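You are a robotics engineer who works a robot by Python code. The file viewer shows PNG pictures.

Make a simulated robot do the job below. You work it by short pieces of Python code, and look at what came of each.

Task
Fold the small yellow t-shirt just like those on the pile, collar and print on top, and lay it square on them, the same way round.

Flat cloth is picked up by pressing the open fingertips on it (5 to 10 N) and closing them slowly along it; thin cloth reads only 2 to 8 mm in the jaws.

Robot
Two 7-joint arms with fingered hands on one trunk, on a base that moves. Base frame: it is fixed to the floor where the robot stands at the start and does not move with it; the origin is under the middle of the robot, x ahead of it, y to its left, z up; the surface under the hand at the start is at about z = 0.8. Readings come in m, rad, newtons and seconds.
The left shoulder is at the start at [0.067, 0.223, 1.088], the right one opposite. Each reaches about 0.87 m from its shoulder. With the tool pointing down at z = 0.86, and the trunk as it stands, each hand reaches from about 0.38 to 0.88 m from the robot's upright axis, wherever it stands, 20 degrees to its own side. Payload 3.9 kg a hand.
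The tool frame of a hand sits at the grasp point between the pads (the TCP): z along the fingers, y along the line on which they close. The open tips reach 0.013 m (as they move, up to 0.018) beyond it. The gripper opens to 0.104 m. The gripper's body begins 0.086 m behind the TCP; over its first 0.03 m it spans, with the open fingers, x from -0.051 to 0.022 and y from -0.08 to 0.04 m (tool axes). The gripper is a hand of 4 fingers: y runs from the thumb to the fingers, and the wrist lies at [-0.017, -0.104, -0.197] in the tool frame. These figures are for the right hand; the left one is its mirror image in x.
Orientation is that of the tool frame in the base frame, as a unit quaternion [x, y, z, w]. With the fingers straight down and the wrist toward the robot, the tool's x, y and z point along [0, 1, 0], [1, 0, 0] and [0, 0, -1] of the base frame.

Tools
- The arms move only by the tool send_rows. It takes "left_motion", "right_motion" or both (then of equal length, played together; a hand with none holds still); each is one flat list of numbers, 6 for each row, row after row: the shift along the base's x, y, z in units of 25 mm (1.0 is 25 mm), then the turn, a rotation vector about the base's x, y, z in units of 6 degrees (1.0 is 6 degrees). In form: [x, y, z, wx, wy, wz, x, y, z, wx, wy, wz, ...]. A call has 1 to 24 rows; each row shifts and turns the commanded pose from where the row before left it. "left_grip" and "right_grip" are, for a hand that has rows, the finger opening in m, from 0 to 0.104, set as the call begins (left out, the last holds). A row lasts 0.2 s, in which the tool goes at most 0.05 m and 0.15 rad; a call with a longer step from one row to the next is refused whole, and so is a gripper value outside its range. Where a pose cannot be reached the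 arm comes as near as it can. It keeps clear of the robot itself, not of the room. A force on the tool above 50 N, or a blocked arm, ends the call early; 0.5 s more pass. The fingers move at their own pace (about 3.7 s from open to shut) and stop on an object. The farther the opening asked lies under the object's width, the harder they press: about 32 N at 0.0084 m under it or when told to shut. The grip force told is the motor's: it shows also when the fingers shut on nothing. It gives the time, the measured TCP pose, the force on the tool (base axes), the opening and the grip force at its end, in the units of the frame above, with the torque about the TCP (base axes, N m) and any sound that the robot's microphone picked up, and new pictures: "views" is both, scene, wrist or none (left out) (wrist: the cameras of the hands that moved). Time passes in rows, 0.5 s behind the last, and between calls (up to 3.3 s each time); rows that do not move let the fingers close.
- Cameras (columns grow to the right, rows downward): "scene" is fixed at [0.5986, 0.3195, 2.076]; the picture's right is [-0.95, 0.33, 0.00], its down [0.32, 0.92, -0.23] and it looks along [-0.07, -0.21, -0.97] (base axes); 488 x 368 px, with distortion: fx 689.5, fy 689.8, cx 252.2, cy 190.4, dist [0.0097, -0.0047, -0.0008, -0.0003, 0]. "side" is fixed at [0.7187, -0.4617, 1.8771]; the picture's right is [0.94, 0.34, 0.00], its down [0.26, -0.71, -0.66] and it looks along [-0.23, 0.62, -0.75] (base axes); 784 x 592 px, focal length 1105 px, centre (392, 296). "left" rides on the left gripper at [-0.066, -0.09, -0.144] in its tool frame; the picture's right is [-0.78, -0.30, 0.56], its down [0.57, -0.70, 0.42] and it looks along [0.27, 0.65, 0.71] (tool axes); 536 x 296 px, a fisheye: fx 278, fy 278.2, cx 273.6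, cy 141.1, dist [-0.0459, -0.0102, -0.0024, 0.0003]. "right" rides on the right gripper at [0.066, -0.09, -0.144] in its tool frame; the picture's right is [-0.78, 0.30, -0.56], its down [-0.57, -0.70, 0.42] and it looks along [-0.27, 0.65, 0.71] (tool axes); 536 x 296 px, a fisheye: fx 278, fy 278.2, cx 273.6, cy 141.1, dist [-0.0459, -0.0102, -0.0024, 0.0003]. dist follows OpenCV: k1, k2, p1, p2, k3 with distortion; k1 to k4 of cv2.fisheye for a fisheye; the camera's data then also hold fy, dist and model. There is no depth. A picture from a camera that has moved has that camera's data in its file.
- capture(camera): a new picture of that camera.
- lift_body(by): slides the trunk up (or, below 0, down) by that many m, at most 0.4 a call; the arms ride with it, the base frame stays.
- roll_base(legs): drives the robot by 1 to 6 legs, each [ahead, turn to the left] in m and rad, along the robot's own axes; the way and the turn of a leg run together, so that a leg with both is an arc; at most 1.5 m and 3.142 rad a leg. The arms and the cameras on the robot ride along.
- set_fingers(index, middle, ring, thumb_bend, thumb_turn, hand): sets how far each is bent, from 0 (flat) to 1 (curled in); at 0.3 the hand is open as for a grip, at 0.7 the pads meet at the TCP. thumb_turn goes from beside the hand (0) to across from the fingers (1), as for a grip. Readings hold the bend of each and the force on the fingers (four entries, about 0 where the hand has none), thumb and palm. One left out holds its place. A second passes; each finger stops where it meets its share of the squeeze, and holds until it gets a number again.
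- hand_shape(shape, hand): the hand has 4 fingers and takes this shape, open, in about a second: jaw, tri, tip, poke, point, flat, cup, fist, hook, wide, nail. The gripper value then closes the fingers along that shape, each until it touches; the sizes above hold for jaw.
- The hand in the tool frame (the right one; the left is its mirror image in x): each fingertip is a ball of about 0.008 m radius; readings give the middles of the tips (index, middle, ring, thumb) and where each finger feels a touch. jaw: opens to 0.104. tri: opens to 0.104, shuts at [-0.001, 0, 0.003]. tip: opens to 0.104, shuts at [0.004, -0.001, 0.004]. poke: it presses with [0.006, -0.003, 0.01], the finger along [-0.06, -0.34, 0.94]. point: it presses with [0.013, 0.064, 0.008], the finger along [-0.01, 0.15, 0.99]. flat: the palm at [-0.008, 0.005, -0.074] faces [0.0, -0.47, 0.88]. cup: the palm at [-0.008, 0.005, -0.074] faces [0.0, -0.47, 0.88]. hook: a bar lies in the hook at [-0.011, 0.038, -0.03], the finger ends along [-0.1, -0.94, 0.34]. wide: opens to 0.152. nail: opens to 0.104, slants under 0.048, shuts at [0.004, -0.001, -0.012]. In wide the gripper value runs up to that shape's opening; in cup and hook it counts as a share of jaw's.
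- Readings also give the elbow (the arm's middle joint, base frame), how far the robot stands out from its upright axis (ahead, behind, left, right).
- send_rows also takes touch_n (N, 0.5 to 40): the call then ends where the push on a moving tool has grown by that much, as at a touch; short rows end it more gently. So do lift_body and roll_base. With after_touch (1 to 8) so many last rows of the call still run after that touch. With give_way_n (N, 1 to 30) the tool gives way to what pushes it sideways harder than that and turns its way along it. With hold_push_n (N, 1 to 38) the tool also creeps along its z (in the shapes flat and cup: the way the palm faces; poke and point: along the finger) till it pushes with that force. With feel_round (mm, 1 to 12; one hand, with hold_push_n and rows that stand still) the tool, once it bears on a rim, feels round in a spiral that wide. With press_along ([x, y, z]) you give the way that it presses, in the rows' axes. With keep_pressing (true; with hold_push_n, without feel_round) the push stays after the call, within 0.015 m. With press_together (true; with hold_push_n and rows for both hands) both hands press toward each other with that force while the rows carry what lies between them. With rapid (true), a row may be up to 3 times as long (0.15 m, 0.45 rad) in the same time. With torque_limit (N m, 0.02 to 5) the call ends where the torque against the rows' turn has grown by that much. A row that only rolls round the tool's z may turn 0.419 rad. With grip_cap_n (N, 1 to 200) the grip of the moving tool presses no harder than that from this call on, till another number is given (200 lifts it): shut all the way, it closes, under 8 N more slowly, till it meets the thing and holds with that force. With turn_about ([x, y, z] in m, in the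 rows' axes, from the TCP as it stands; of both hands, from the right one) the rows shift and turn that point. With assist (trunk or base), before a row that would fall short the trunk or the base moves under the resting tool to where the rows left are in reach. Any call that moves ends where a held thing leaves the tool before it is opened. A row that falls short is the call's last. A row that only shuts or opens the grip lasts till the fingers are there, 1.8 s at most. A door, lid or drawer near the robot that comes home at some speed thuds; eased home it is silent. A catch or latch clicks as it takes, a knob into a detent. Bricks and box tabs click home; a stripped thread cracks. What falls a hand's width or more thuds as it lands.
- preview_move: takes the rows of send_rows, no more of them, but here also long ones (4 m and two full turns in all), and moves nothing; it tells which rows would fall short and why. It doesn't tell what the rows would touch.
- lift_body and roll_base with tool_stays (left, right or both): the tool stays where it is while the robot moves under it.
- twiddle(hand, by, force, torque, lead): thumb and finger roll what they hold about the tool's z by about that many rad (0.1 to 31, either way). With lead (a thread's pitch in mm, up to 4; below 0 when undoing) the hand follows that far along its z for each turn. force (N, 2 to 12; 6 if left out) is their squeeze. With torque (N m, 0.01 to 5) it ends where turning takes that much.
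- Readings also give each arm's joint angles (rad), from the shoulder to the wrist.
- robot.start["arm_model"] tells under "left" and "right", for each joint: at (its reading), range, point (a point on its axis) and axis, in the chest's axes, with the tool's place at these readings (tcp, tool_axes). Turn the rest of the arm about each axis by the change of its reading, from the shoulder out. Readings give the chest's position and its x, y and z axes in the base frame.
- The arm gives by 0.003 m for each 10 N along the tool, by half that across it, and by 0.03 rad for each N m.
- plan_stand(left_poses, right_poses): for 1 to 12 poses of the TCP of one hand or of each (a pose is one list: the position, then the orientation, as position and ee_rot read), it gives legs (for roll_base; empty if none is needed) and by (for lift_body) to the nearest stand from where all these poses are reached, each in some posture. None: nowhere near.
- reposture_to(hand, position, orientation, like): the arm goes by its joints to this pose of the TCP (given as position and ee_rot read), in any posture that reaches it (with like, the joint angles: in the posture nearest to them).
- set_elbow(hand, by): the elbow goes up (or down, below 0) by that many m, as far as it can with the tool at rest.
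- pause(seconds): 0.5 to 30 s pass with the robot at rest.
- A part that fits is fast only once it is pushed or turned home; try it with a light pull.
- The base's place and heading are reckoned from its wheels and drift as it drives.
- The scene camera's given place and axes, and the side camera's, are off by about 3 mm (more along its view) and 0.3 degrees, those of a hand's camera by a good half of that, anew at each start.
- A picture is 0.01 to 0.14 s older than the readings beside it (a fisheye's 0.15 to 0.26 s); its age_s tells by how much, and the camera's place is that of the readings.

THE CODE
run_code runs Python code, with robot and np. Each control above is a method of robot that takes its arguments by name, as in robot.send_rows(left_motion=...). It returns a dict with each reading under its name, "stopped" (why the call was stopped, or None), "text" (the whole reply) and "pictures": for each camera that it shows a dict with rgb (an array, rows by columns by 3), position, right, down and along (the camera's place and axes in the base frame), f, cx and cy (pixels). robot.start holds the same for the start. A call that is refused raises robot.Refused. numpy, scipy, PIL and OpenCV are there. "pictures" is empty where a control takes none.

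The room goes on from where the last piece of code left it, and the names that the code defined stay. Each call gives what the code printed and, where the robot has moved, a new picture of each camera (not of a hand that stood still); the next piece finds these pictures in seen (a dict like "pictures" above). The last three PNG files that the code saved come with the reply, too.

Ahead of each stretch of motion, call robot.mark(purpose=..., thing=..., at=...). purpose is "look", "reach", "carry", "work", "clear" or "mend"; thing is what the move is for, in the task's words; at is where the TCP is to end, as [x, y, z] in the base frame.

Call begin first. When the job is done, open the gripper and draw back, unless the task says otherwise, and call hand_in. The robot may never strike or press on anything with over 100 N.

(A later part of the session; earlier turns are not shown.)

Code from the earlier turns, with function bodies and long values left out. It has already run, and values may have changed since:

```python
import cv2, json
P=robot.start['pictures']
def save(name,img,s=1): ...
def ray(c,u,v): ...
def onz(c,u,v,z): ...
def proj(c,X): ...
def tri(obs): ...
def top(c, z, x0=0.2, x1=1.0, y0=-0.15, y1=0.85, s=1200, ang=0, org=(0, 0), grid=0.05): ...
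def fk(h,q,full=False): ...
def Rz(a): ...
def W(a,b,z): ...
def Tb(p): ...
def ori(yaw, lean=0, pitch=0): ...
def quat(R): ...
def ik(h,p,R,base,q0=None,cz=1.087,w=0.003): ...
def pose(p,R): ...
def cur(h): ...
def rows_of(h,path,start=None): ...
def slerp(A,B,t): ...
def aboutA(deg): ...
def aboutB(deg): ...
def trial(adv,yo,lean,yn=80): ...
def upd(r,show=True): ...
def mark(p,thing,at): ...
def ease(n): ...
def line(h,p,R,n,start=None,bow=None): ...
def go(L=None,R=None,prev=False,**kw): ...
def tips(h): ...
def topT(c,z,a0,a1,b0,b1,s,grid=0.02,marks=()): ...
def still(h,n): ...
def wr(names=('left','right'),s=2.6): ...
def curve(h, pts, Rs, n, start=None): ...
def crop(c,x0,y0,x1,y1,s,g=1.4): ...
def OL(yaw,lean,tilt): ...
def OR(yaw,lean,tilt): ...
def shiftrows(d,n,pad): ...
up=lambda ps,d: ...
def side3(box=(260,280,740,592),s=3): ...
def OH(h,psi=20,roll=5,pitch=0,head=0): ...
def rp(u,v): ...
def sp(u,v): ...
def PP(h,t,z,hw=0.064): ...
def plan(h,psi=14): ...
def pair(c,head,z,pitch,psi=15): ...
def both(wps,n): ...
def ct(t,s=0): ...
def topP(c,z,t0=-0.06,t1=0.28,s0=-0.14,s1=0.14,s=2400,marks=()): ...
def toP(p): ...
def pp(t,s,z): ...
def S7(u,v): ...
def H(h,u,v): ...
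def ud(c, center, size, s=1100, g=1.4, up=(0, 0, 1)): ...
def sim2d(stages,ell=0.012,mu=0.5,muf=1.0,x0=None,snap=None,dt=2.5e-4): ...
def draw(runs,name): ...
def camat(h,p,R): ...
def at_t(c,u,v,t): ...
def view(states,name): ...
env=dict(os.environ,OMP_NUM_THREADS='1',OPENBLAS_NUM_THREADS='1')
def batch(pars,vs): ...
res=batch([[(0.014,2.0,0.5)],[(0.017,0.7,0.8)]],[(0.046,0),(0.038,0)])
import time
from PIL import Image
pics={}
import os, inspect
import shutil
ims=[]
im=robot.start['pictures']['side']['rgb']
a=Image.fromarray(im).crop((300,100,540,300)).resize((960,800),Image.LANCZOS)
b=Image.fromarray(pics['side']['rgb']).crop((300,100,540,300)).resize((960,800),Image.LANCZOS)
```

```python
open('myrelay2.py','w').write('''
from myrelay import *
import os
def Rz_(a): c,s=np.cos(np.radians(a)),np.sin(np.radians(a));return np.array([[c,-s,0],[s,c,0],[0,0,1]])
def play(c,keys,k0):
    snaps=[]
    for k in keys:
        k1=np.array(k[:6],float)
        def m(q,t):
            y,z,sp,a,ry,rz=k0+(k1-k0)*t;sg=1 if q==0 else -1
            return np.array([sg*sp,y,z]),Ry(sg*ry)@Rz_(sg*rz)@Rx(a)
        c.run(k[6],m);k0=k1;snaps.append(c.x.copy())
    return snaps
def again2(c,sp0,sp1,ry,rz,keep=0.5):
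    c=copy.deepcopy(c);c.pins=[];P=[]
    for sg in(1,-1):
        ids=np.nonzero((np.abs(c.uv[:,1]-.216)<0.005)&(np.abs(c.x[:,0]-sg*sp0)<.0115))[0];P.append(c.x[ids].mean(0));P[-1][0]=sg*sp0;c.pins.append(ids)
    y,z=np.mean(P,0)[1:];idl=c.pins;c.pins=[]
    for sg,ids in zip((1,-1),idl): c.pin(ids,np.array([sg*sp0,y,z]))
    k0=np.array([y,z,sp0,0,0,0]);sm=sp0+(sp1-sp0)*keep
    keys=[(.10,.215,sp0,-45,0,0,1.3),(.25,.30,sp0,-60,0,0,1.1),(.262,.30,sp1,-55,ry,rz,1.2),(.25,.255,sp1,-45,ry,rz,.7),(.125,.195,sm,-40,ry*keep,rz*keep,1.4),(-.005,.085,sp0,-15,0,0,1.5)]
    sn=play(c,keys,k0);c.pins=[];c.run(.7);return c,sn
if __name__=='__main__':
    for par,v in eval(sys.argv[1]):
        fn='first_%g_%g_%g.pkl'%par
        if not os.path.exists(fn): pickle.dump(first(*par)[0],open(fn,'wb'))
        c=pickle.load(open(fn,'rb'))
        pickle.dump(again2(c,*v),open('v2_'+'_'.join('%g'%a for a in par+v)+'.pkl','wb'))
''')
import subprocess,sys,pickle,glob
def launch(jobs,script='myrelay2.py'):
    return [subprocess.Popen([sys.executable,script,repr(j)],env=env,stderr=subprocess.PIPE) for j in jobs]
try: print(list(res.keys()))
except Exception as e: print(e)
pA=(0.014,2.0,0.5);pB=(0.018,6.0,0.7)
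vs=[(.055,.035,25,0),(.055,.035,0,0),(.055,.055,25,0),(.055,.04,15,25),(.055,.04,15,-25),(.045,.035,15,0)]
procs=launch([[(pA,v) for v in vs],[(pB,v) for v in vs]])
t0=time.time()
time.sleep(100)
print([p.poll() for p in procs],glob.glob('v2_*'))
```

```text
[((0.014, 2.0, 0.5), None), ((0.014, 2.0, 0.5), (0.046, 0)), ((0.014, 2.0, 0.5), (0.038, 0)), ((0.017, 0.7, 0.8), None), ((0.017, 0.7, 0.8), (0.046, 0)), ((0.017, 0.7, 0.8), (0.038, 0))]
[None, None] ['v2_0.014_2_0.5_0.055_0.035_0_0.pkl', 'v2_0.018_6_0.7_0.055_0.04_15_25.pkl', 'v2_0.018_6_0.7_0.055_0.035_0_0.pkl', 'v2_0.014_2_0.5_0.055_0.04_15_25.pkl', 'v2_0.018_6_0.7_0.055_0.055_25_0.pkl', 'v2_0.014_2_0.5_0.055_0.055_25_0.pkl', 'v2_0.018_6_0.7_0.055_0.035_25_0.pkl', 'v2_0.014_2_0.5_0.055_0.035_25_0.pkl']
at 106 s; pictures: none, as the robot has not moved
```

```python
for p in procs: print(p.communicate()[1].decode()[-300:],end='')
import importlib
def hv(c,x,S=1100,Wd=320):
    # shaded height view from above
    im=np.full((Wd,Wd,3),255,np.uint8)
    idx=c.idx;q=np.stack([idx[:-1,:-1],idx[1:,:-1],idx[1:,1:],idx[:-1,1:]],-1).reshape(-1,4);q=q[(q>=0).all(1)]
    zc=x[q,2].mean(1);n=np.cross(x[q[:,2]]-x[q[:,0]],x[q[:,3]]-x[q[:,1]]);n/=np.linalg.norm(n,axis=1)[:,None]+1e-12;n*=np.sign(n[:,2:3]+1e-9)
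    sh=np.clip(n@np.array([.5,.3,.8]),0.15,1)
    for i in np.argsort(zc):
        u,v=c.uv[q[i]].mean(0);col=np.array([235,200,50]) if v>.216 else np.array([120,200,120])
        if abs(u)>.167: col=np.array([230,90,60])
        pts=np.c_[Wd/2+x[q[i],0]*S,Wd-40-x[q[i],1]*S].astype(np.int32);cv2.fillConvexPoly(im,pts,tuple(int(a) for a in col*sh[i]))
    cv2.rectangle(im,(int(Wd/2-.091*S),int(Wd-40-.215*S)),(int(Wd/2+.091*S),Wd-40),(0,0,255),1)
    return im
def report(pars,vs,pre='v2_',name='m.png'):
    rows=[]
    for par in pars:
        c0=pickle.load(open('first_%g_%g_%g.pkl'%par,'rb'));row=[hv(c0,c0.x)]
        print(par,'first',np.ptp(c0.x,axis=0).round(3),c0.widths(),c0.x[:,2].max().round(3))
        for v in vs:
            c,sn=pickle.load(open(pre+'_'.join('%g'%a for a in par+v)+'.pkl','rb'))
            print('  ',v,'W %.3f L %.3f top %.3f'%(np.ptp(c.x[:,0]),np.ptp(c.x[:,1]),c.x[:,2].max()),c.widths())
            im=hv(c,c.x);cv2.putText(im,str(v),(5,14),0,.45,(0,0,0),1);row.append(im)
        rows.append(np.hstack(row))
    save(name,np.vstack(rows))
report([pA,pB],vs)
```

```text
(0.014, 2.0, 0.5) first [0.224 0.221 0.054] [(-0.093, 0.097), (-0.091, 0.098), (-0.105, 0.111), (-0.112, 0.112)] 0.076
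   (0.055, 0.035, 25, 0) W 0.205 L 0.222 top 0.087 [(-0.075, 0.068), (-0.094, 0.096), (-0.107, 0.098), (-0.106, 0.094)]
   (0.055, 0.035, 0, 0) W 0.216 L 0.219 top 0.083 [(-0.083, 0.085), (-0.09, 0.099), (-0.102, 0.106), (-0.108, 0.109)]
   (0.055, 0.055, 25, 0) W 0.217 L 0.224 top 0.080 [(-0.093, 0.087), (-0.095, 0.094), (-0.111, 0.104), (-0.112, 0.105)]
   (0.055, 0.04, 15, 25) W 0.217 L 0.218 top 0.083 [(-0.084, 0.085), (-0.091, 0.098), (-0.103, 0.105), (-0.108, 0.11)]
   (0.055, 0.04, 15, -25) W 0.211 L 0.219 top 0.081 [(-0.074, 0.083), (-0.095, 0.095), (-0.106, 0.103), (-0.108, 0.097)]
   (0.045, 0.035, 15, 0) W 0.213 L 0.218 top 0.086 [(-0.077, 0.078), (-0.089, 0.1), (-0.101, 0.107), (-0.105, 0.108)]
(0.018, 6.0, 0.7) first [0.239 0.225 0.036] [(-0.1, 0.105), (-0.092, 0.097), (-0.108, 0.11), (-0.12, 0.119)] 0.081
   (0.055, 0.035, 25, 0) W 0.236 L 0.218 top 0.084 [(-0.093, 0.092), (-0.093, 0.096), (-0.108, 0.114), (-0.118, 0.118)]
   (0.055, 0.035, 0, 0) W 0.222 L 0.220 top 0.082 [(-0.095, 0.094), (-0.092, 0.096), (-0.099, 0.104), (-0.108, 0.114)]
   (0.055, 0.055, 25, 0) W 0.224 L 0.220 top 0.082 [(-0.093, 0.095), (-0.092, 0.097), (-0.097, 0.108), (-0.107, 0.118)]
   (0.055, 0.04, 15, 25) W 0.219 L 0.220 top 0.082 [(-0.094, 0.095), (-0.092, 0.096), (-0.099, 0.105), (-0.106, 0.114)]
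   (0.055, 0.04, 15, -25) W 0.225 L 0.220 top 0.085 [(-0.086, 0.085), (-0.094, 0.096), (-0.107, 0.104), (-0.115, 0.11)]
   (0.045, 0.035, 15, 0) W 0.212 L 0.224 top 0.085 [(-0.077, 0.076), (-0.092, 0.095), (-0.102, 0.1), (-0.106, 0.106)]
at 106 s; pictures: none, as the robot has not moved
```

```python
vs2=[(.012,.012,0,0),(.025,.025,0,0),(.035,.03,20,0,1.0),(.045,.03,30,-20,1.0),(.055,.03,35,0,1.0)]
procs=launch([[(pA,v) for v in vs2],[(pB,v) for v in vs2]])
for p in procs: print(p.communicate()[1].decode()[-300:],end='')
report([pA,pB],vs2,name='m2.png')
```

```text
(0.014, 2.0, 0.5) first [0.224 0.221 0.054] [(-0.093, 0.097), (-0.091, 0.098), (-0.105, 0.111), (-0.112, 0.112)] 0.076
   (0.012, 0.012, 0, 0) W 0.204 L 0.255 top 0.105 [(-0.081, 0.048), (-0.042, 0.051), (-0.085, 0.067), (-0.12, 0.084)]
   (0.025, 0.025, 0, 0) W 0.217 L 0.240 top 0.098 [(-0.081, 0.071), (-0.084, 0.081), (-0.088, 0.103), (-0.1, 0.117)]
   (0.035, 0.03, 20, 0, 1.0) W 0.194 L 0.223 top 0.087 [(-0.055, 0.07), (-0.089, 0.1), (-0.087, 0.104), (-0.091, 0.103)]
   (0.045, 0.03, 30, -20, 1.0) W 0.193 L 0.219 top 0.088 [(-0.057, 0.063), (-0.091, 0.095), (-0.097, 0.094), (-0.093, 0.096)]
   (0.055, 0.03, 35, 0, 1.0) W 0.202 L 0.221 top 0.091 [(-0.068, 0.069), (-0.091, 0.096), (-0.096, 0.091), (-0.105, 0.096)]
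(0.018, 6.0, 0.7) first [0.239 0.225 0.036] [(-0.1, 0.105), (-0.092, 0.097), (-0.108, 0.11), (-0.12, 0.119)] 0.081
   (0.012, 0.012, 0, 0) W 0.228 L 0.254 top 0.093 [(-0.074, 0.069), (-0.082, 0.047), (-0.097, 0.07), (-0.114, 0.114)]
   (0.025, 0.025, 0, 0) W 0.213 L 0.224 top 0.085 [(-0.068, 0.079), (-0.09, 0.096), (-0.096, 0.103), (-0.103, 0.11)]
   (0.035, 0.03, 20, 0, 1.0) W 0.211 L 0.229 top 0.089 [(-0.062, 0.079), (-0.088, 0.097), (-0.094, 0.104), (-0.1, 0.111)]
   (0.045, 0.03, 30, -20, 1.0) W 0.213 L 0.237 top 0.086 [(-0.066, 0.071), (-0.092, 0.096), (-0.1, 0.099), (-0.105, 0.107)]
   (0.055, 0.03, 35, 0, 1.0) W 0.215 L 0.220 top 0.085 [(-0.079, 0.08), (-0.093, 0.096), (-0.101, 0.105), (-0.106, 0.109)]
at 106 s; pictures: m2.png
```

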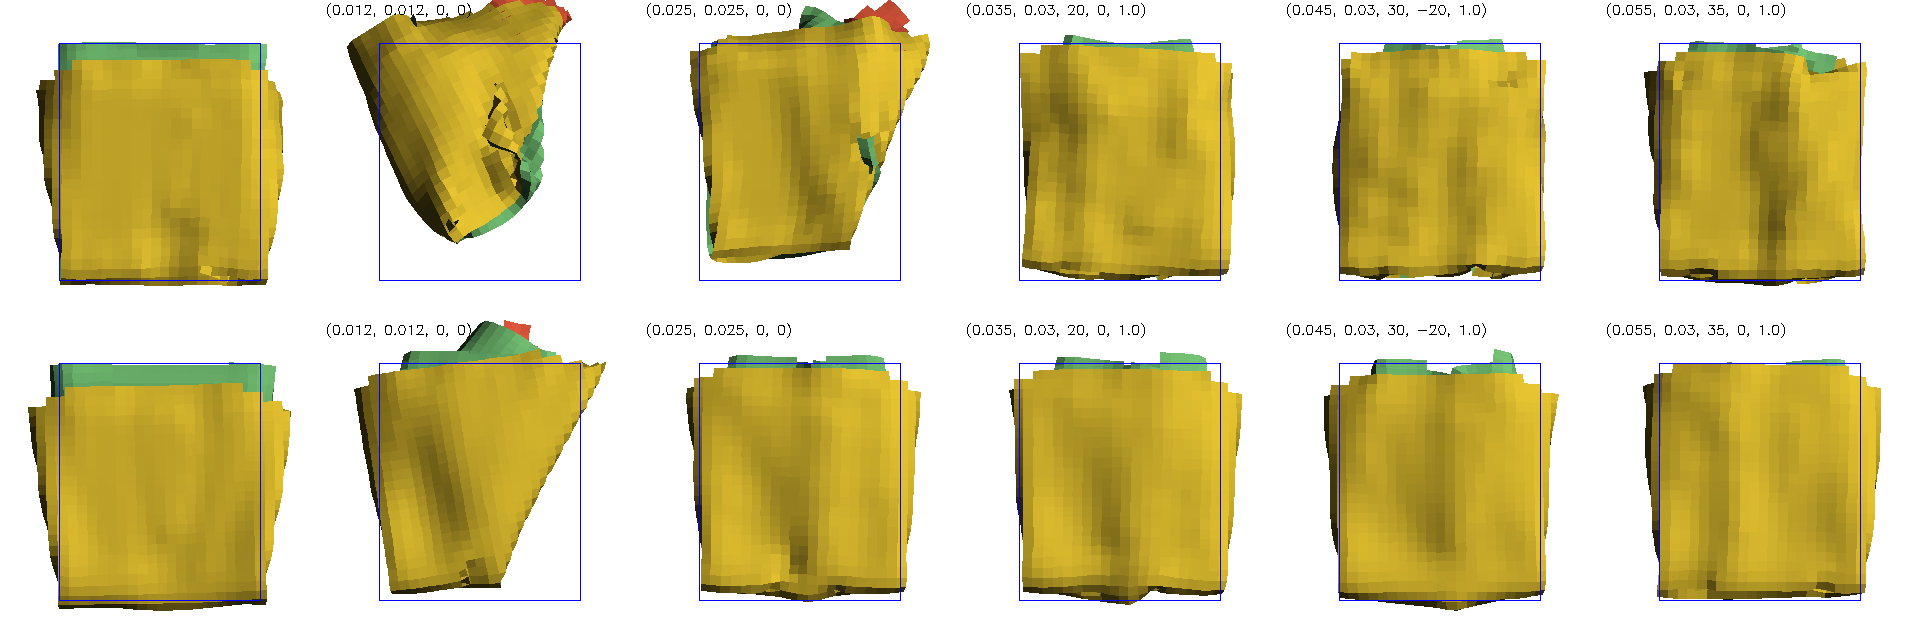

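```python
open('mylie.py','w').write('''
from myrelay2 import *
def moves(c,P,keys):
    # keys: (dx inward, dy, dz, roll, pitch, T) relative to the start
    k0=np.zeros(5);sn=[]
    for k in keys:
        k1=np.array(k[:5],float)
        def m(q,t):
            dx,dy,dz,ry,a=k0+(k1-k0)*t;sg=1 if q==0 else -1
            return P[q]+np.array([-sg*dx,dy,dz]),Rx(a)@Ry(sg*ry)
        c.run(k[5],m);k0=k1;sn.append(c.x.copy())
    return sn
def crease(c,vlo=.35,vhi=.385,deep=.018):
    P=[];c.pins=[]
    for sg in(1,-1):
        k=(c.uv[:,1]>=vlo)&(c.uv[:,1]<=vhi);e=(sg*c.x[k,0]).max();ids=np.nonzero(k&(sg*c.x[:,0]>e-deep))[0];p=c.x[ids].mean(0);c.pin(ids,p);P.append(p)
    return P
def neck(c,u0):
    P=[];c.pins=[]
    for sg in((1,-1) if u0>0 else (1,)):
        ids=np.nonzero((c.uv[:,1]>=.415)&(np.abs(c.uv[:,0]-sg*u0)<.012))[0];p=c.x[ids].mean(0);c.pin(ids,p);P.append(p)
    return P
V={1:(crease,(),[(.05,0,.004,0,0,1.2)]),
   2:(crease,(),[(0,0,.03,0,0,.5),(.065,0,.03,-30,0,1.2),(.065,0,.004,0,0,.5),(.03,0,.004,0,0,.6)]),
   3:(crease,(),[(0,-.01,.06,-20,15,.8),(.08,-.03,.06,-30,15,1.2),(.07,-.01,.004,0,0,.8)]),
   4:(crease,(),[(.02,0,.004,40,0,.6),(.07,-.005,.004,50,0,1.2)]),
   5:(neck,(0,),[(0,-.03,.10,0,30,1.),(0,-.14,.19,0,70,1.),(0,-.03,.10,0,30,1.),(0,0,.004,0,0,1.)]),
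   6:(neck,(.055,),[(0,-.03,.10,0,30,1.),(.04,-.14,.19,0,70,1.),(.04,-.03,.10,0,30,1.),(.04,0,.02,0,0,.8),(0,0,.004,0,0,.6)]),
   7:(crease,(),[(0,-.03,.09,0,30,1.),(.07,-.12,.15,0,70,1.),(.07,-.035,.08,0,30,1.),(.07,-.01,.005,0,0,.8),(.04,0,.004,0,0,.5)]),
   8:(crease,(),[(0,-.03,.09,0,30,1.),(.07,-.12,.15,50,70,1.),(.07,-.035,.08,50,30,1.),(.07,-.01,.005,30,0,.8),(.04,0,.004,0,0,.5)]),
}
if __name__=='__main__':
    for par,v in eval(sys.argv[1]):
        c=pickle.load(open('first_%g_%g_%g.pkl'%par,'rb'));f,a,keys=V[v[0]];P=f(c,*a);sn=moves(c,P,keys);c.pins=[];c.run(.8)
        pickle.dump((c,sn),open('l_'+'_'.join('%g'%a for a in par+v)+'.pkl','wb'))
''')
vl=[(i,) for i in range(1,9)]
procs=launch([[(pA,v) for v in vl],[(pB,v) for v in vl]],'mylie.py')
for p in procs: print(p.communicate()[1].decode()[-300:],end='')
report([pA,pB],vl,pre='l_',name='m3.png')
```

```text
(0.014, 2.0, 0.5) first [0.224 0.221 0.054] [(-0.093, 0.097), (-0.091, 0.098), (-0.105, 0.111), (-0.112, 0.112)] 0.076
   (1,) W 0.218 L 0.216 top 0.090 [(-0.093, 0.096), (-0.091, 0.098), (-0.102, 0.106), (-0.108, 0.11)]
   (2,) W 0.202 L 0.221 top 0.093 [(-0.1, 0.09), (-0.092, 0.097), (-0.094, 0.102), (-0.088, 0.094)]
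   (3,) W 0.210 L 0.220 top 0.102 [(-0.092, 0.118), (-0.092, 0.097), (-0.071, 0.078), (-0.058, 0.063)]
   (4,) W 0.207 L 0.218 top 0.092 [(-0.063, 0.091), (-0.088, 0.111), (-0.078, 0.113), (-0.083, 0.119)]
   (5,) W 0.238 L 0.221 top 0.080 [(-0.092, 0.097), (-0.092, 0.107), (-0.102, 0.117), (-0.109, 0.129)]
   (6,) W 0.226 L 0.222 top 0.078 [(-0.093, 0.096), (-0.091, 0.097), (-0.106, 0.109), (-0.113, 0.113)]
   (7,) W 0.231 L 0.225 top 0.114 [(-0.101, 0.131), (-0.092, 0.102), (-0.082, 0.091), (-0.068, 0.072)]
   (8,) W 0.211 L 0.229 top 0.097 [(-0.101, 0.11), (-0.091, 0.096), (-0.084, 0.091), (-0.07, 0.072)]
(0.018, 6.0, 0.7) first [0.239 0.225 0.036] [(-0.1, 0.105), (-0.092, 0.097), (-0.108, 0.11), (-0.12, 0.119)] 0.081
   (1,) W 0.213 L 0.223 top 0.088 [(-0.091, 0.097), (-0.092, 0.097), (-0.094, 0.105), (-0.091, 0.119)]
   (2,) W 0.247 L 0.223 top 0.096 [(-0.115, 0.132), (-0.097, 0.101), (-0.1, 0.101), (-0.105, 0.087)]
   (3,) W 0.242 L 0.235 top 0.105 [(-0.109, 0.133), (-0.093, 0.101), (-0.075, 0.084), (-0.057, 0.06)]
   (4,) W 0.189 L 0.230 top 0.102 [(-0.091, 0.089), (-0.092, 0.096), (-0.092, 0.096), (-0.091, 0.091)]
   (5,) W 0.250 L 0.229 top 0.082 [(-0.1, 0.132), (-0.092, 0.102), (-0.102, 0.112), (-0.118, 0.119)]
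   (6,) W 0.238 L 0.225 top 0.083 [(-0.1, 0.132), (-0.092, 0.101), (-0.095, 0.113), (-0.106, 0.12)]
   (7,) W 0.250 L 0.235 top 0.101 [(-0.121, 0.129), (-0.091, 0.108), (-0.079, 0.083), (-0.092, 0.08)]
   (8,) W 0.245 L 0.237 top 0.100 [(-0.115, 0.13), (-0.091, 0.109), (-0.084, 0.088), (-0.102, 0.099)]
at 106 s; pictures: none, as the robot has not moved
```

```python
def sect(c,x,y0=0.15,Wd=320,S=1100,H=110):
    im=np.full((H,Wd,3),255,np.uint8)
    for lo,hi,cl in((0.216,1,(200,150,0)),(0,0.216,(0,150,0))):
        js=[j for j in range(c.idx.shape[1]) if lo<=j*c.ds<hi]
        j=min(js,key=lambda j:abs(x[c.idx[29,j],1]-y0) if c.idx[29,j]>=0 else 9)
        ids=c.idx[:,j];ids=ids[ids>=0]
        pts=np.c_[Wd/2+x[ids,0]*S,H-10-(x[ids,2]-.045)*S].astype(np.int32)
        cv2.polylines(im,[pts],False,cl,1,cv2.LINE_AA)
    cv2.rectangle(im,(int(Wd/2-.091*S),int(H-10-.015*S)),(int(Wd/2+.091*S),H+5),(0,0,255),1)
    return im
def report(pars,vs,pre='v2_',name='m.png',pr=True):
    rows=[]
    for par in pars:
        c0=pickle.load(open('first_%g_%g_%g.pkl'%par,'rb'));row=[np.vstack([hv(c0,c0.x),sect(c0,c0.x)])]
        if pr: print(par,'first',np.ptp(c0.x,axis=0).round(3),c0.x[:,2].max().round(3))
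        for v in vs:
            c,sn=pickle.load(open(pre+'_'.join('%g'%a for a in par+v)+'.pkl','rb'))
            if pr: print('  ',v,'W %.3f L %.3f top %.3f'%(np.ptp(c.x[:,0]),np.ptp(c.x[:,1]),c.x[:,2].max()),c.widths())
            im=hv(c,c.x);cv2.putText(im,str(v),(5,14),0,.45,(0,0,0),1);row.append(np.vstack([im,sect(c,c.x)]))
        rows.append(np.hstack(row))
    im=np.vstack(rows);save(name,im,min(1,1900/im.shape[1]))
report([pA,pB],[(1,),(2,),(4,),(8,)],pre='l_',name='m3.png',pr=False)
report([pA,pB],[(.055,.035,25,0),(.045,.035,15,0),(.035,.03,20,0,1.0),(.045,.03,30,-20,1.0),(.055,.03,35,0,1.0)],name='m4.png',pr=False)
```

```text
at 106 s; pictures: m3.png, m4.png
```

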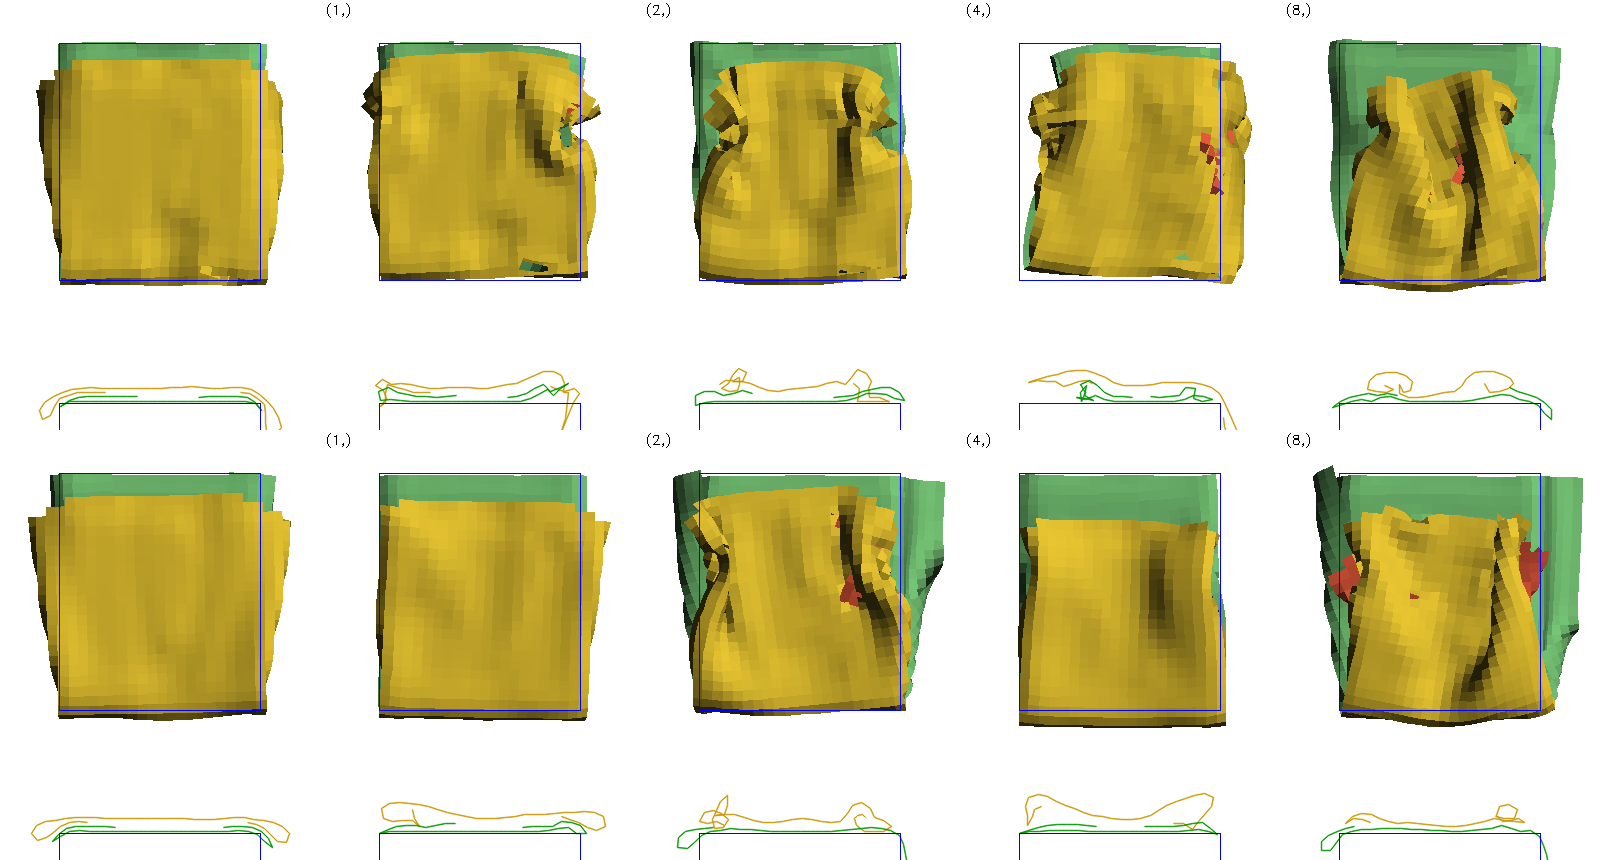

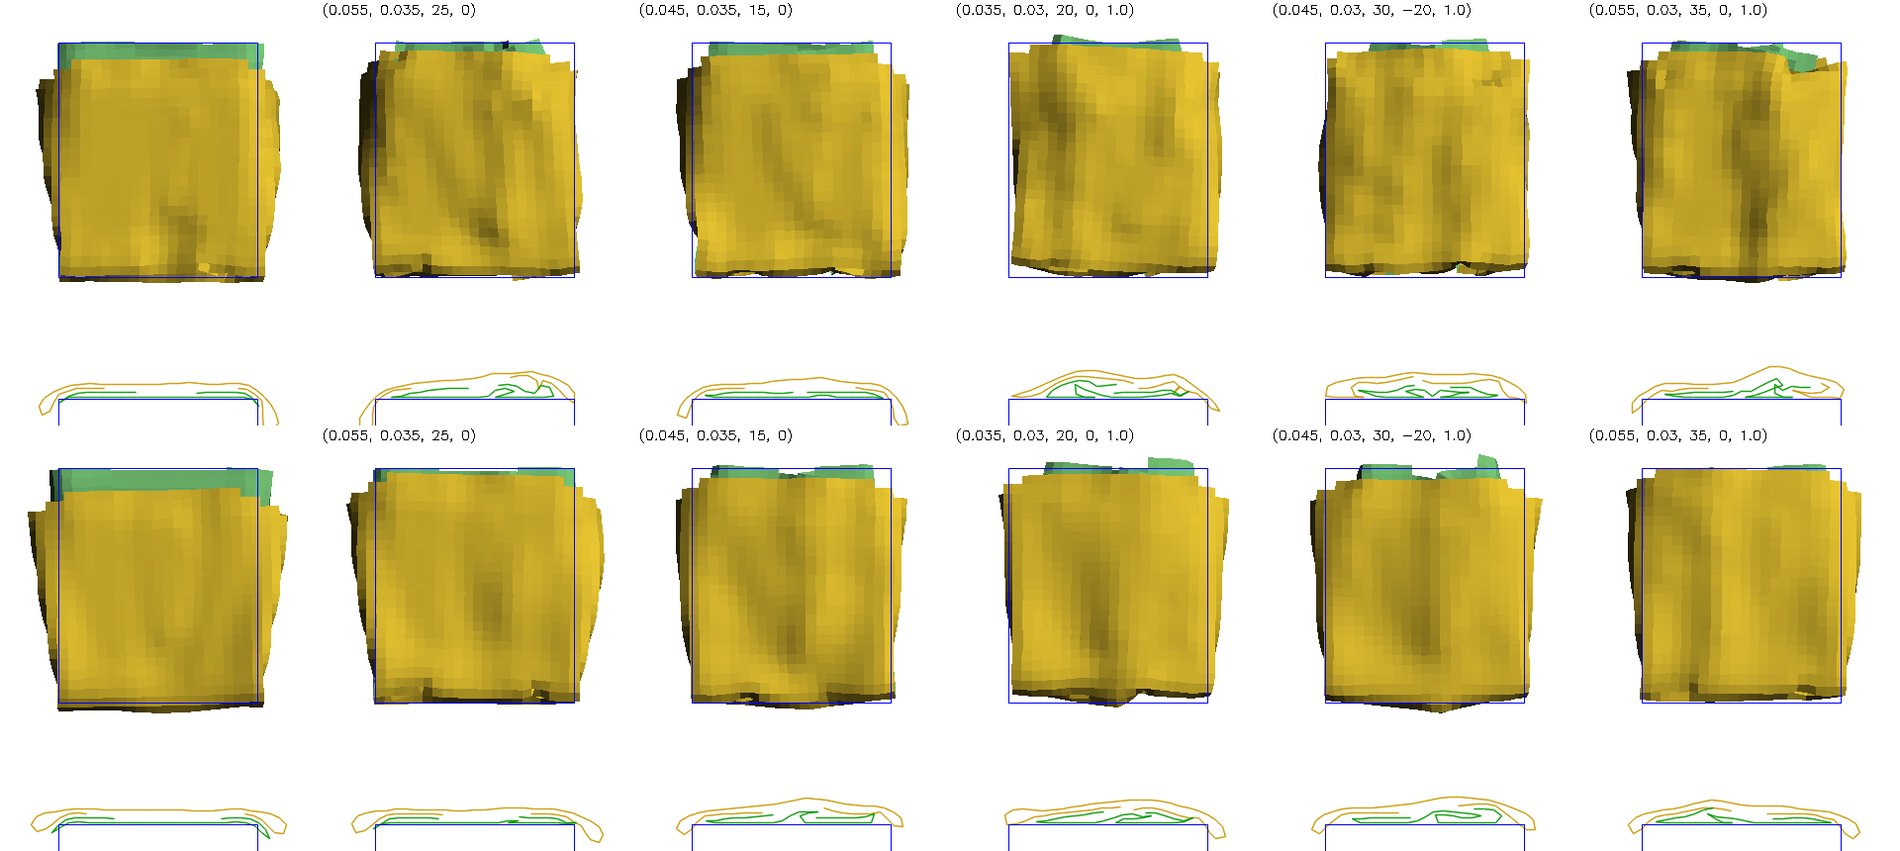

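```python
def cr(c,box,s):
    return np.array(Image.fromarray(pics[c]['rgb']).crop(box).resize(((box[2]-box[0])*s,(box[3]-box[1])*s),Image.BICUBIC))
a=cr('side',(420,110,520,260),6);b=cr('right',(160,40,310,190),6);d=cr('left',(250,40,400,190),6)
def br(x): return np.clip((x/255.)**0.75*290,0,255).astype(np.uint8)
save('cor1.png',br(np.hstack([a,b])));save('cor2.png',br(d))
for nm,obs in {'Rsh':[(pics['side'],487.5,238),(pics['right'],288,163),(pics['left'],366,55)],'Lsh':[(pics['side'],455,125),(pics['right'],190,53.5),(pics['left'],263,165)]}.items():
    X,e=tri(obs);print(nm,toP(X),e)
```

```text
Rsh [ 0.17606859 -0.112112    0.87644069] [0.0079, 0.0052, 0.0101]
Lsh [0.17391883 0.11902115 0.87307189] [0.0034, 0.0057, 0.0063]
at 106 s; pictures: cor1.png, cor2.png
```

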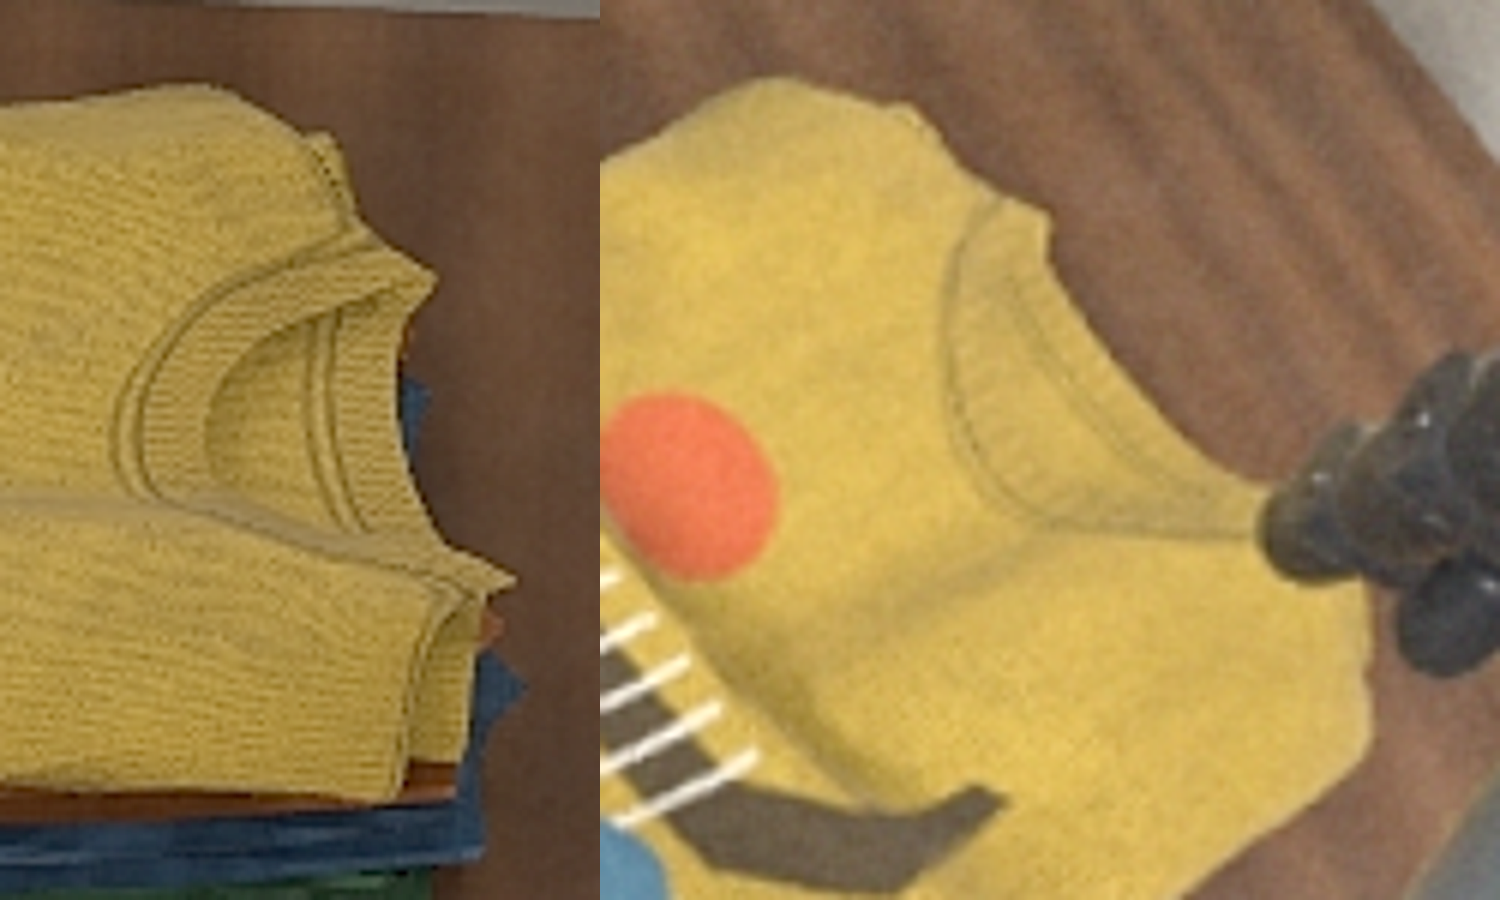

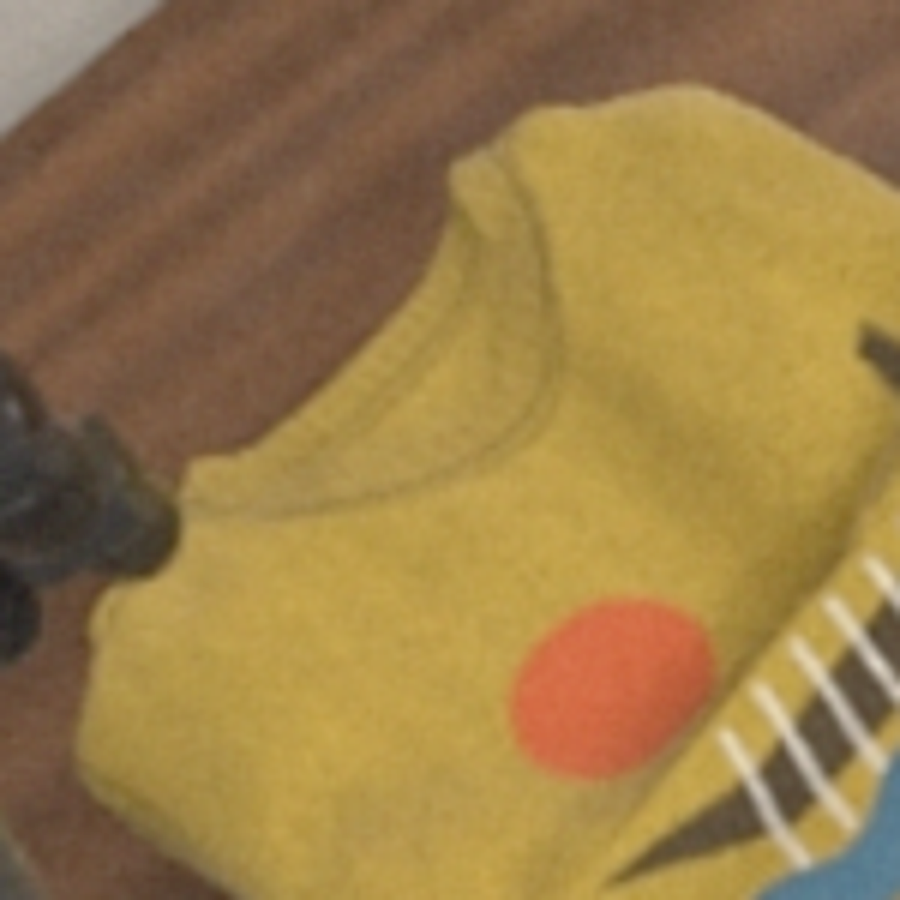

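```python
src=open('mycloth.py').read()
if 'obs' not in src:
    src=src.replace("            if mot is not None:\n","""            if getattr(s,'obs',None) is not None:
                for A_,B_,vel in s.obs((it+1)/N,T):
                    ab=B_-A_;q=np.clip((x-A_)@ab/(ab@ab),0,1);d=x-A_-q[:,None]*ab;dn=np.sqrt((d*d).sum(1))+1e-9
                    if dn.min()<0.0125: v-=vel;wall(dn-0.0095,d/dn[:,None],1.0);v+=vel
            if mot is not None:
""")
    open('mycloth.py','w').write(src)
open('mypat.py','w').write('''
from myrelay2 import *
def pat(c,keys,lean,ts=(.115,.14,.165)):
    k0=np.array(keys[0][:2],float);sn=[]
    for k in keys[1:]:
        k1=np.array(k[:2],float)
        def obs(t,T):
            s_,z=k0+(k1-k0)*t;vs_,vz=(k1-k0)/T;o=[]
            for sg in(1,-1):
                for y in ts:
                    A=np.array([sg*s_,y,z]);o.append((A,A+.06*np.array([sg*np.sin(np.radians(lean)),0,np.cos(np.radians(lean))]),np.array([sg*vs_,0,vz])))
            return o
        c.obs=obs;c.run(k[2]);k0=k1;sn.append(c.x.copy())
    c.obs=None;c.run(.6);return sn
V={1:([(.15,.06),(.102,.06,.5),(.095,.07,.15),(.08,.07,.4),(.15,.075,.7)],0),
   2:([(.15,.06),(.102,.06,.5),(.095,.07,.15),(.062,.07,.7),(.15,.075,.9)],0),
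   3:([(.15,.06),(.102,.06,.5),(.095,.07,.15),(.062,.07,.7),(.065,.16,.9)],0),
   4:([(.15,.06),(.102,.06,.5),(.095,.07,.15),(.045,.07,.9),(.15,.075,1.)],0),
   5:([(.15,.06),(.102,.06,.5),(.095,.07,.15),(.07,.07,.6),(.15,.075,.8)],-20),
   6:([(.15,.06),(.102,.06,.5),(.095,.07,.15),(.07,.07,.6),(.15,.075,.8)],30),
}
if __name__=='__main__':
    for par,v in eval(sys.argv[1]):
        fn='first_%g_%g_%g.pkl'%par
        if not os.path.exists(fn): pickle.dump(first(*par)[0],open(fn,'wb'))
        c=pickle.load(open(fn,'rb'));sn=pat(c,*V[v[0]])
        pickle.dump((c,sn),open('p_'+'_'.join('%g'%a for a in par+v)+'.pkl','wb'))
''')
pC=(0.022,6.0,0.4);pD=(0.02,1.5,0.9)
vl=[(i,) for i in range(1,7)]
procs=launch([[(pC,v) for v in vl],[(pD,v) for v in vl]],'mypat.py')
for p in procs: print(p.communicate()[1].decode()[-300:],end='')
report([pC,pD],vl,pre='p_',name='m5.png')
```

```text
(0.022, 6.0, 0.4) first [0.253 0.237 0.091] 0.093
   (1,) W 0.266 L 0.248 top 0.093 [(-0.087, 0.136), (-0.088, 0.134), (-0.063, 0.158), (-0.052, 0.177)]
   (2,) W 0.266 L 0.243 top 0.092 [(-0.084, 0.13), (-0.088, 0.129), (-0.063, 0.152), (-0.052, 0.177)]
   (3,) W 0.269 L 0.249 top 0.093 [(-0.078, 0.128), (-0.087, 0.136), (-0.057, 0.161), (-0.043, 0.181)]
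   (4,) W 0.259 L 0.242 top 0.092 [(-0.082, 0.129), (-0.088, 0.123), (-0.061, 0.141), (-0.049, 0.17)]
   (5,) W 0.258 L 0.242 top 0.092 [(-0.081, 0.138), (-0.089, 0.125), (-0.066, 0.145), (-0.057, 0.168)]
   (6,) W 0.260 L 0.245 top 0.092 [(-0.083, 0.128), (-0.088, 0.126), (-0.061, 0.154), (-0.049, 0.171)]
(0.02, 1.5, 0.9) first [0.236 0.224 0.059] 0.086
   (1,) W 0.229 L 0.227 top 0.089 [(-0.103, 0.084), (-0.092, 0.099), (-0.108, 0.104), (-0.12, 0.109)]
   (2,) W 0.217 L 0.227 top 0.086 [(-0.103, 0.076), (-0.092, 0.09), (-0.107, 0.096), (-0.12, 0.097)]
   (3,) W 0.223 L 0.223 top 0.093 [(-0.099, 0.077), (-0.088, 0.106), (-0.092, 0.108), (-0.109, 0.114)]
   (4,) W 0.220 L 0.229 top 0.085 [(-0.104, 0.075), (-0.092, 0.086), (-0.106, 0.093), (-0.122, 0.098)]
   (5,) W 0.223 L 0.224 top 0.089 [(-0.103, 0.084), (-0.092, 0.097), (-0.107, 0.099), (-0.117, 0.106)]
   (6,) W 0.226 L 0.227 top 0.087 [(-0.104, 0.084), (-0.092, 0.09), (-0.108, 0.099), (-0.116, 0.11)]
at 106 s; pictures: m5.png
```

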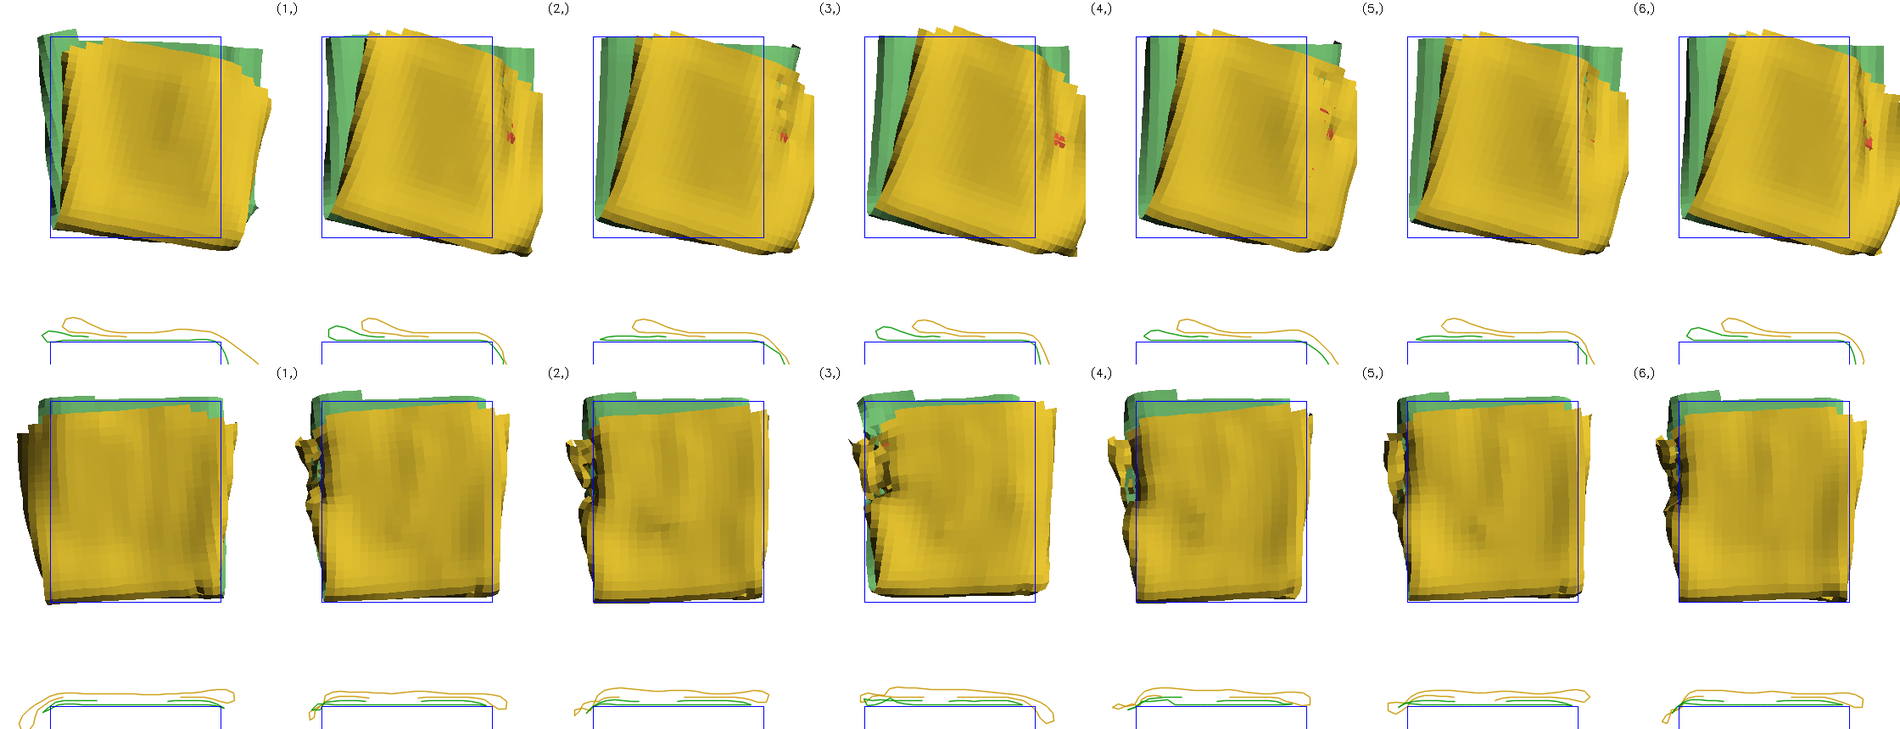

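```python
open('mypat2.py','w').write('''
from mypat import *
def first2(ell,G,mu,sp):
    c=Cloth(ell,G,mu,cL=.096,cR=.094);c.run(.4);P=grab(c,sp);c.aoff=0
    Q=[p+[0,0.03,.28] for p in P];seg(c,P,Q,2.);seg(c,Q,Q,.5)
    c.pile=(np.array([-.14,-.02,-1]),np.array([.14,.195,.048]));lay(c,Q,0);return c
z=.069
V={1:([(.14,z),(.09,z,.8),(.14,z,.7)],0),
   2:([(.14,z),(.07,z,1.),(.14,z,.9)],0),
   3:([(.14,z),(.05,z,1.2),(.14,z,1.1)],0),
   4:([(.14,z),(.07,z,1.),(.14,z,.9)],-20),
   5:([(.14,z),(.07,z,1.),(.14,z,.9)],30),
}
if __name__=='__main__':
    for par,v in eval(sys.argv[1]):
        fn='first_%g_%g_%g_%g.pkl'%par
        if not os.path.exists(fn): pickle.dump(first2(*par),open(fn,'wb'))
        c=pickle.load(open(fn,'rb'));sn=pat(c,*V[v[0]])
        pickle.dump((c,sn),open('q_'+'_'.join('%g'%a for a in par+v)+'.pkl','wb'))
''')
def report(pars,vs,pre='v2_',name='m.png',pr=True,mid=None):
    rows=[]
    for par in pars:
        c0=pickle.load(open('first_'+'_'.join('%g'%a for a in par)+'.pkl','rb'));row=[np.vstack([hv(c0,c0.x),sect(c0,c0.x),sect(c0,c0.x)])]
        if pr: print(par,'first',np.ptp(c0.x,axis=0).round(3),c0.x[:,2].max().round(3),c0.widths())
        for v in vs:
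            c,sn=pickle.load(open(pre+'_'.join('%g'%a for a in par+v)+'.pkl','rb'))
            if pr: print('  ',v,'W %.3f L %.3f top %.3f'%(np.ptp(c.x[:,0]),np.ptp(c.x[:,1]),c.x[:,2].max()),c.widths())
            im=hv(c,c.x);cv2.putText(im,str(v),(5,14),0,.45,(0,0,0),1);row.append(np.vstack([im,sect(c,sn[mid or 0]),sect(c,c.x)]))
        rows.append(np.hstack(row))
    im=np.vstack(rows);save(name,im,min(1,1900/im.shape[1],1500/im.shape[0]))
qs=[(0.018,6.0,0.7,.052),(0.02,1.5,0.9,.048),(0.015,2.0,0.4,.052),(0.019,3.0,0.3,.048)]
vl=[(i,) for i in range(1,6)]
procs=launch([[(q,v) for q in qs[:2] for v in vl],[(q,v) for q in qs[2:] for v in vl]],'mypat2.py')
for p in procs: print(p.communicate()[1].decode()[-300:],end='')
report(qs[:2],vl,pre='q_',name='m6.png');report(qs[2:],vl,pre='q_',name='m7.png')
```

```text
(0.018, 6.0, 0.7, 0.052) first [0.233 0.219 0.035] 0.087 [(-0.105, 0.093), (-0.094, 0.094), (-0.103, 0.103), (-0.118, 0.115)]
   (1,) W 0.202 L 0.220 top 0.089 [(-0.093, 0.087), (-0.093, 0.095), (-0.097, 0.101), (-0.1, 0.1)]
   (2,) W 0.198 L 0.220 top 0.090 [(-0.097, 0.073), (-0.094, 0.092), (-0.1, 0.091), (-0.107, 0.092)]
   (3,) W 0.191 L 0.222 top 0.087 [(-0.076, 0.068), (-0.095, 0.092), (-0.094, 0.092), (-0.099, 0.089)]
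   (4,) W 0.200 L 0.220 top 0.087 [(-0.082, 0.096), (-0.093, 0.096), (-0.092, 0.104), (-0.095, 0.105)]
   (5,) W 0.210 L 0.224 top 0.084 [(-0.082, 0.079), (-0.094, 0.096), (-0.101, 0.101), (-0.109, 0.097)]
(0.02, 1.5, 0.9, 0.048) first [0.239 0.22  0.035] 0.085 [(-0.093, 0.095), (-0.093, 0.095), (-0.1, 0.105), (-0.118, 0.121)]
   (1,) W 0.238 L 0.222 top 0.085 [(-0.092, 0.094), (-0.093, 0.095), (-0.102, 0.105), (-0.12, 0.118)]
   (2,) W 0.220 L 0.220 top 0.085 [(-0.076, 0.085), (-0.092, 0.095), (-0.098, 0.102), (-0.108, 0.112)]
   (3,) W 0.208 L 0.221 top 0.086 [(-0.076, 0.086), (-0.092, 0.096), (-0.1, 0.102), (-0.106, 0.102)]
   (4,) W 0.207 L 0.221 top 0.095 [(-0.083, 0.072), (-0.091, 0.097), (-0.096, 0.099), (-0.108, 0.086)]
   (5,) W 0.211 L 0.223 top 0.089 [(-0.084, 0.083), (-0.092, 0.096), (-0.099, 0.101), (-0.11, 0.1)]
(0.015, 2.0, 0.4, 0.052) first [0.239 0.218 0.036] 0.082 [(-0.096, 0.092), (-0.095, 0.092), (-0.105, 0.105), (-0.119, 0.12)]
   (1,) W 0.210 L 0.216 top 0.084 [(-0.096, 0.093), (-0.095, 0.094), (-0.101, 0.101), (-0.106, 0.104)]
   (2,) W 0.197 L 0.216 top 0.088 [(-0.086, 0.084), (-0.095, 0.095), (-0.095, 0.102), (-0.095, 0.092)]
   (3,) W 0.191 L 0.218 top 0.099 [(-0.079, 0.059), (-0.096, 0.094), (-0.095, 0.089), (-0.085, 0.067)]
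   (4,) W 0.194 L 0.217 top 0.092 [(-0.078, 0.084), (-0.095, 0.094), (-0.091, 0.099), (-0.087, 0.096)]
   (5,) W 0.199 L 0.215 top 0.090 [(-0.088, 0.091), (-0.096, 0.093), (-0.104, 0.096), (-0.101, 0.092)]
(0.019, 3.0, 0.3, 0.048) first [0.23  0.219 0.032] 0.084 [(-0.093, 0.095), (-0.093, 0.094), (-0.099, 0.102), (-0.115, 0.115)]
   (1,) W 0.223 L 0.225 top 0.088 [(-0.093, 0.086), (-0.096, 0.094), (-0.111, 0.089), (-0.128, 0.091)]
   (2,) W 0.195 L 0.220 top 0.089 [(-0.076, 0.086), (-0.092, 0.097), (-0.089, 0.102), (-0.085, 0.1)]
   (3,) W 0.197 L 0.225 top 0.090 [(-0.082, 0.07), (-0.094, 0.096), (-0.091, 0.102), (-0.094, 0.101)]
   (4,) W 0.193 L 0.222 top 0.089 [(-0.081, 0.087), (-0.094, 0.094), (-0.093, 0.096), (-0.094, 0.098)]
   (5,) W 0.193 L 0.220 top 0.092 [(-0.084, 0.078), (-0.095, 0.092), (-0.1, 0.089), (-0.1, 0.086)]
at 106 s; pictures: m6.png, m7.png
```

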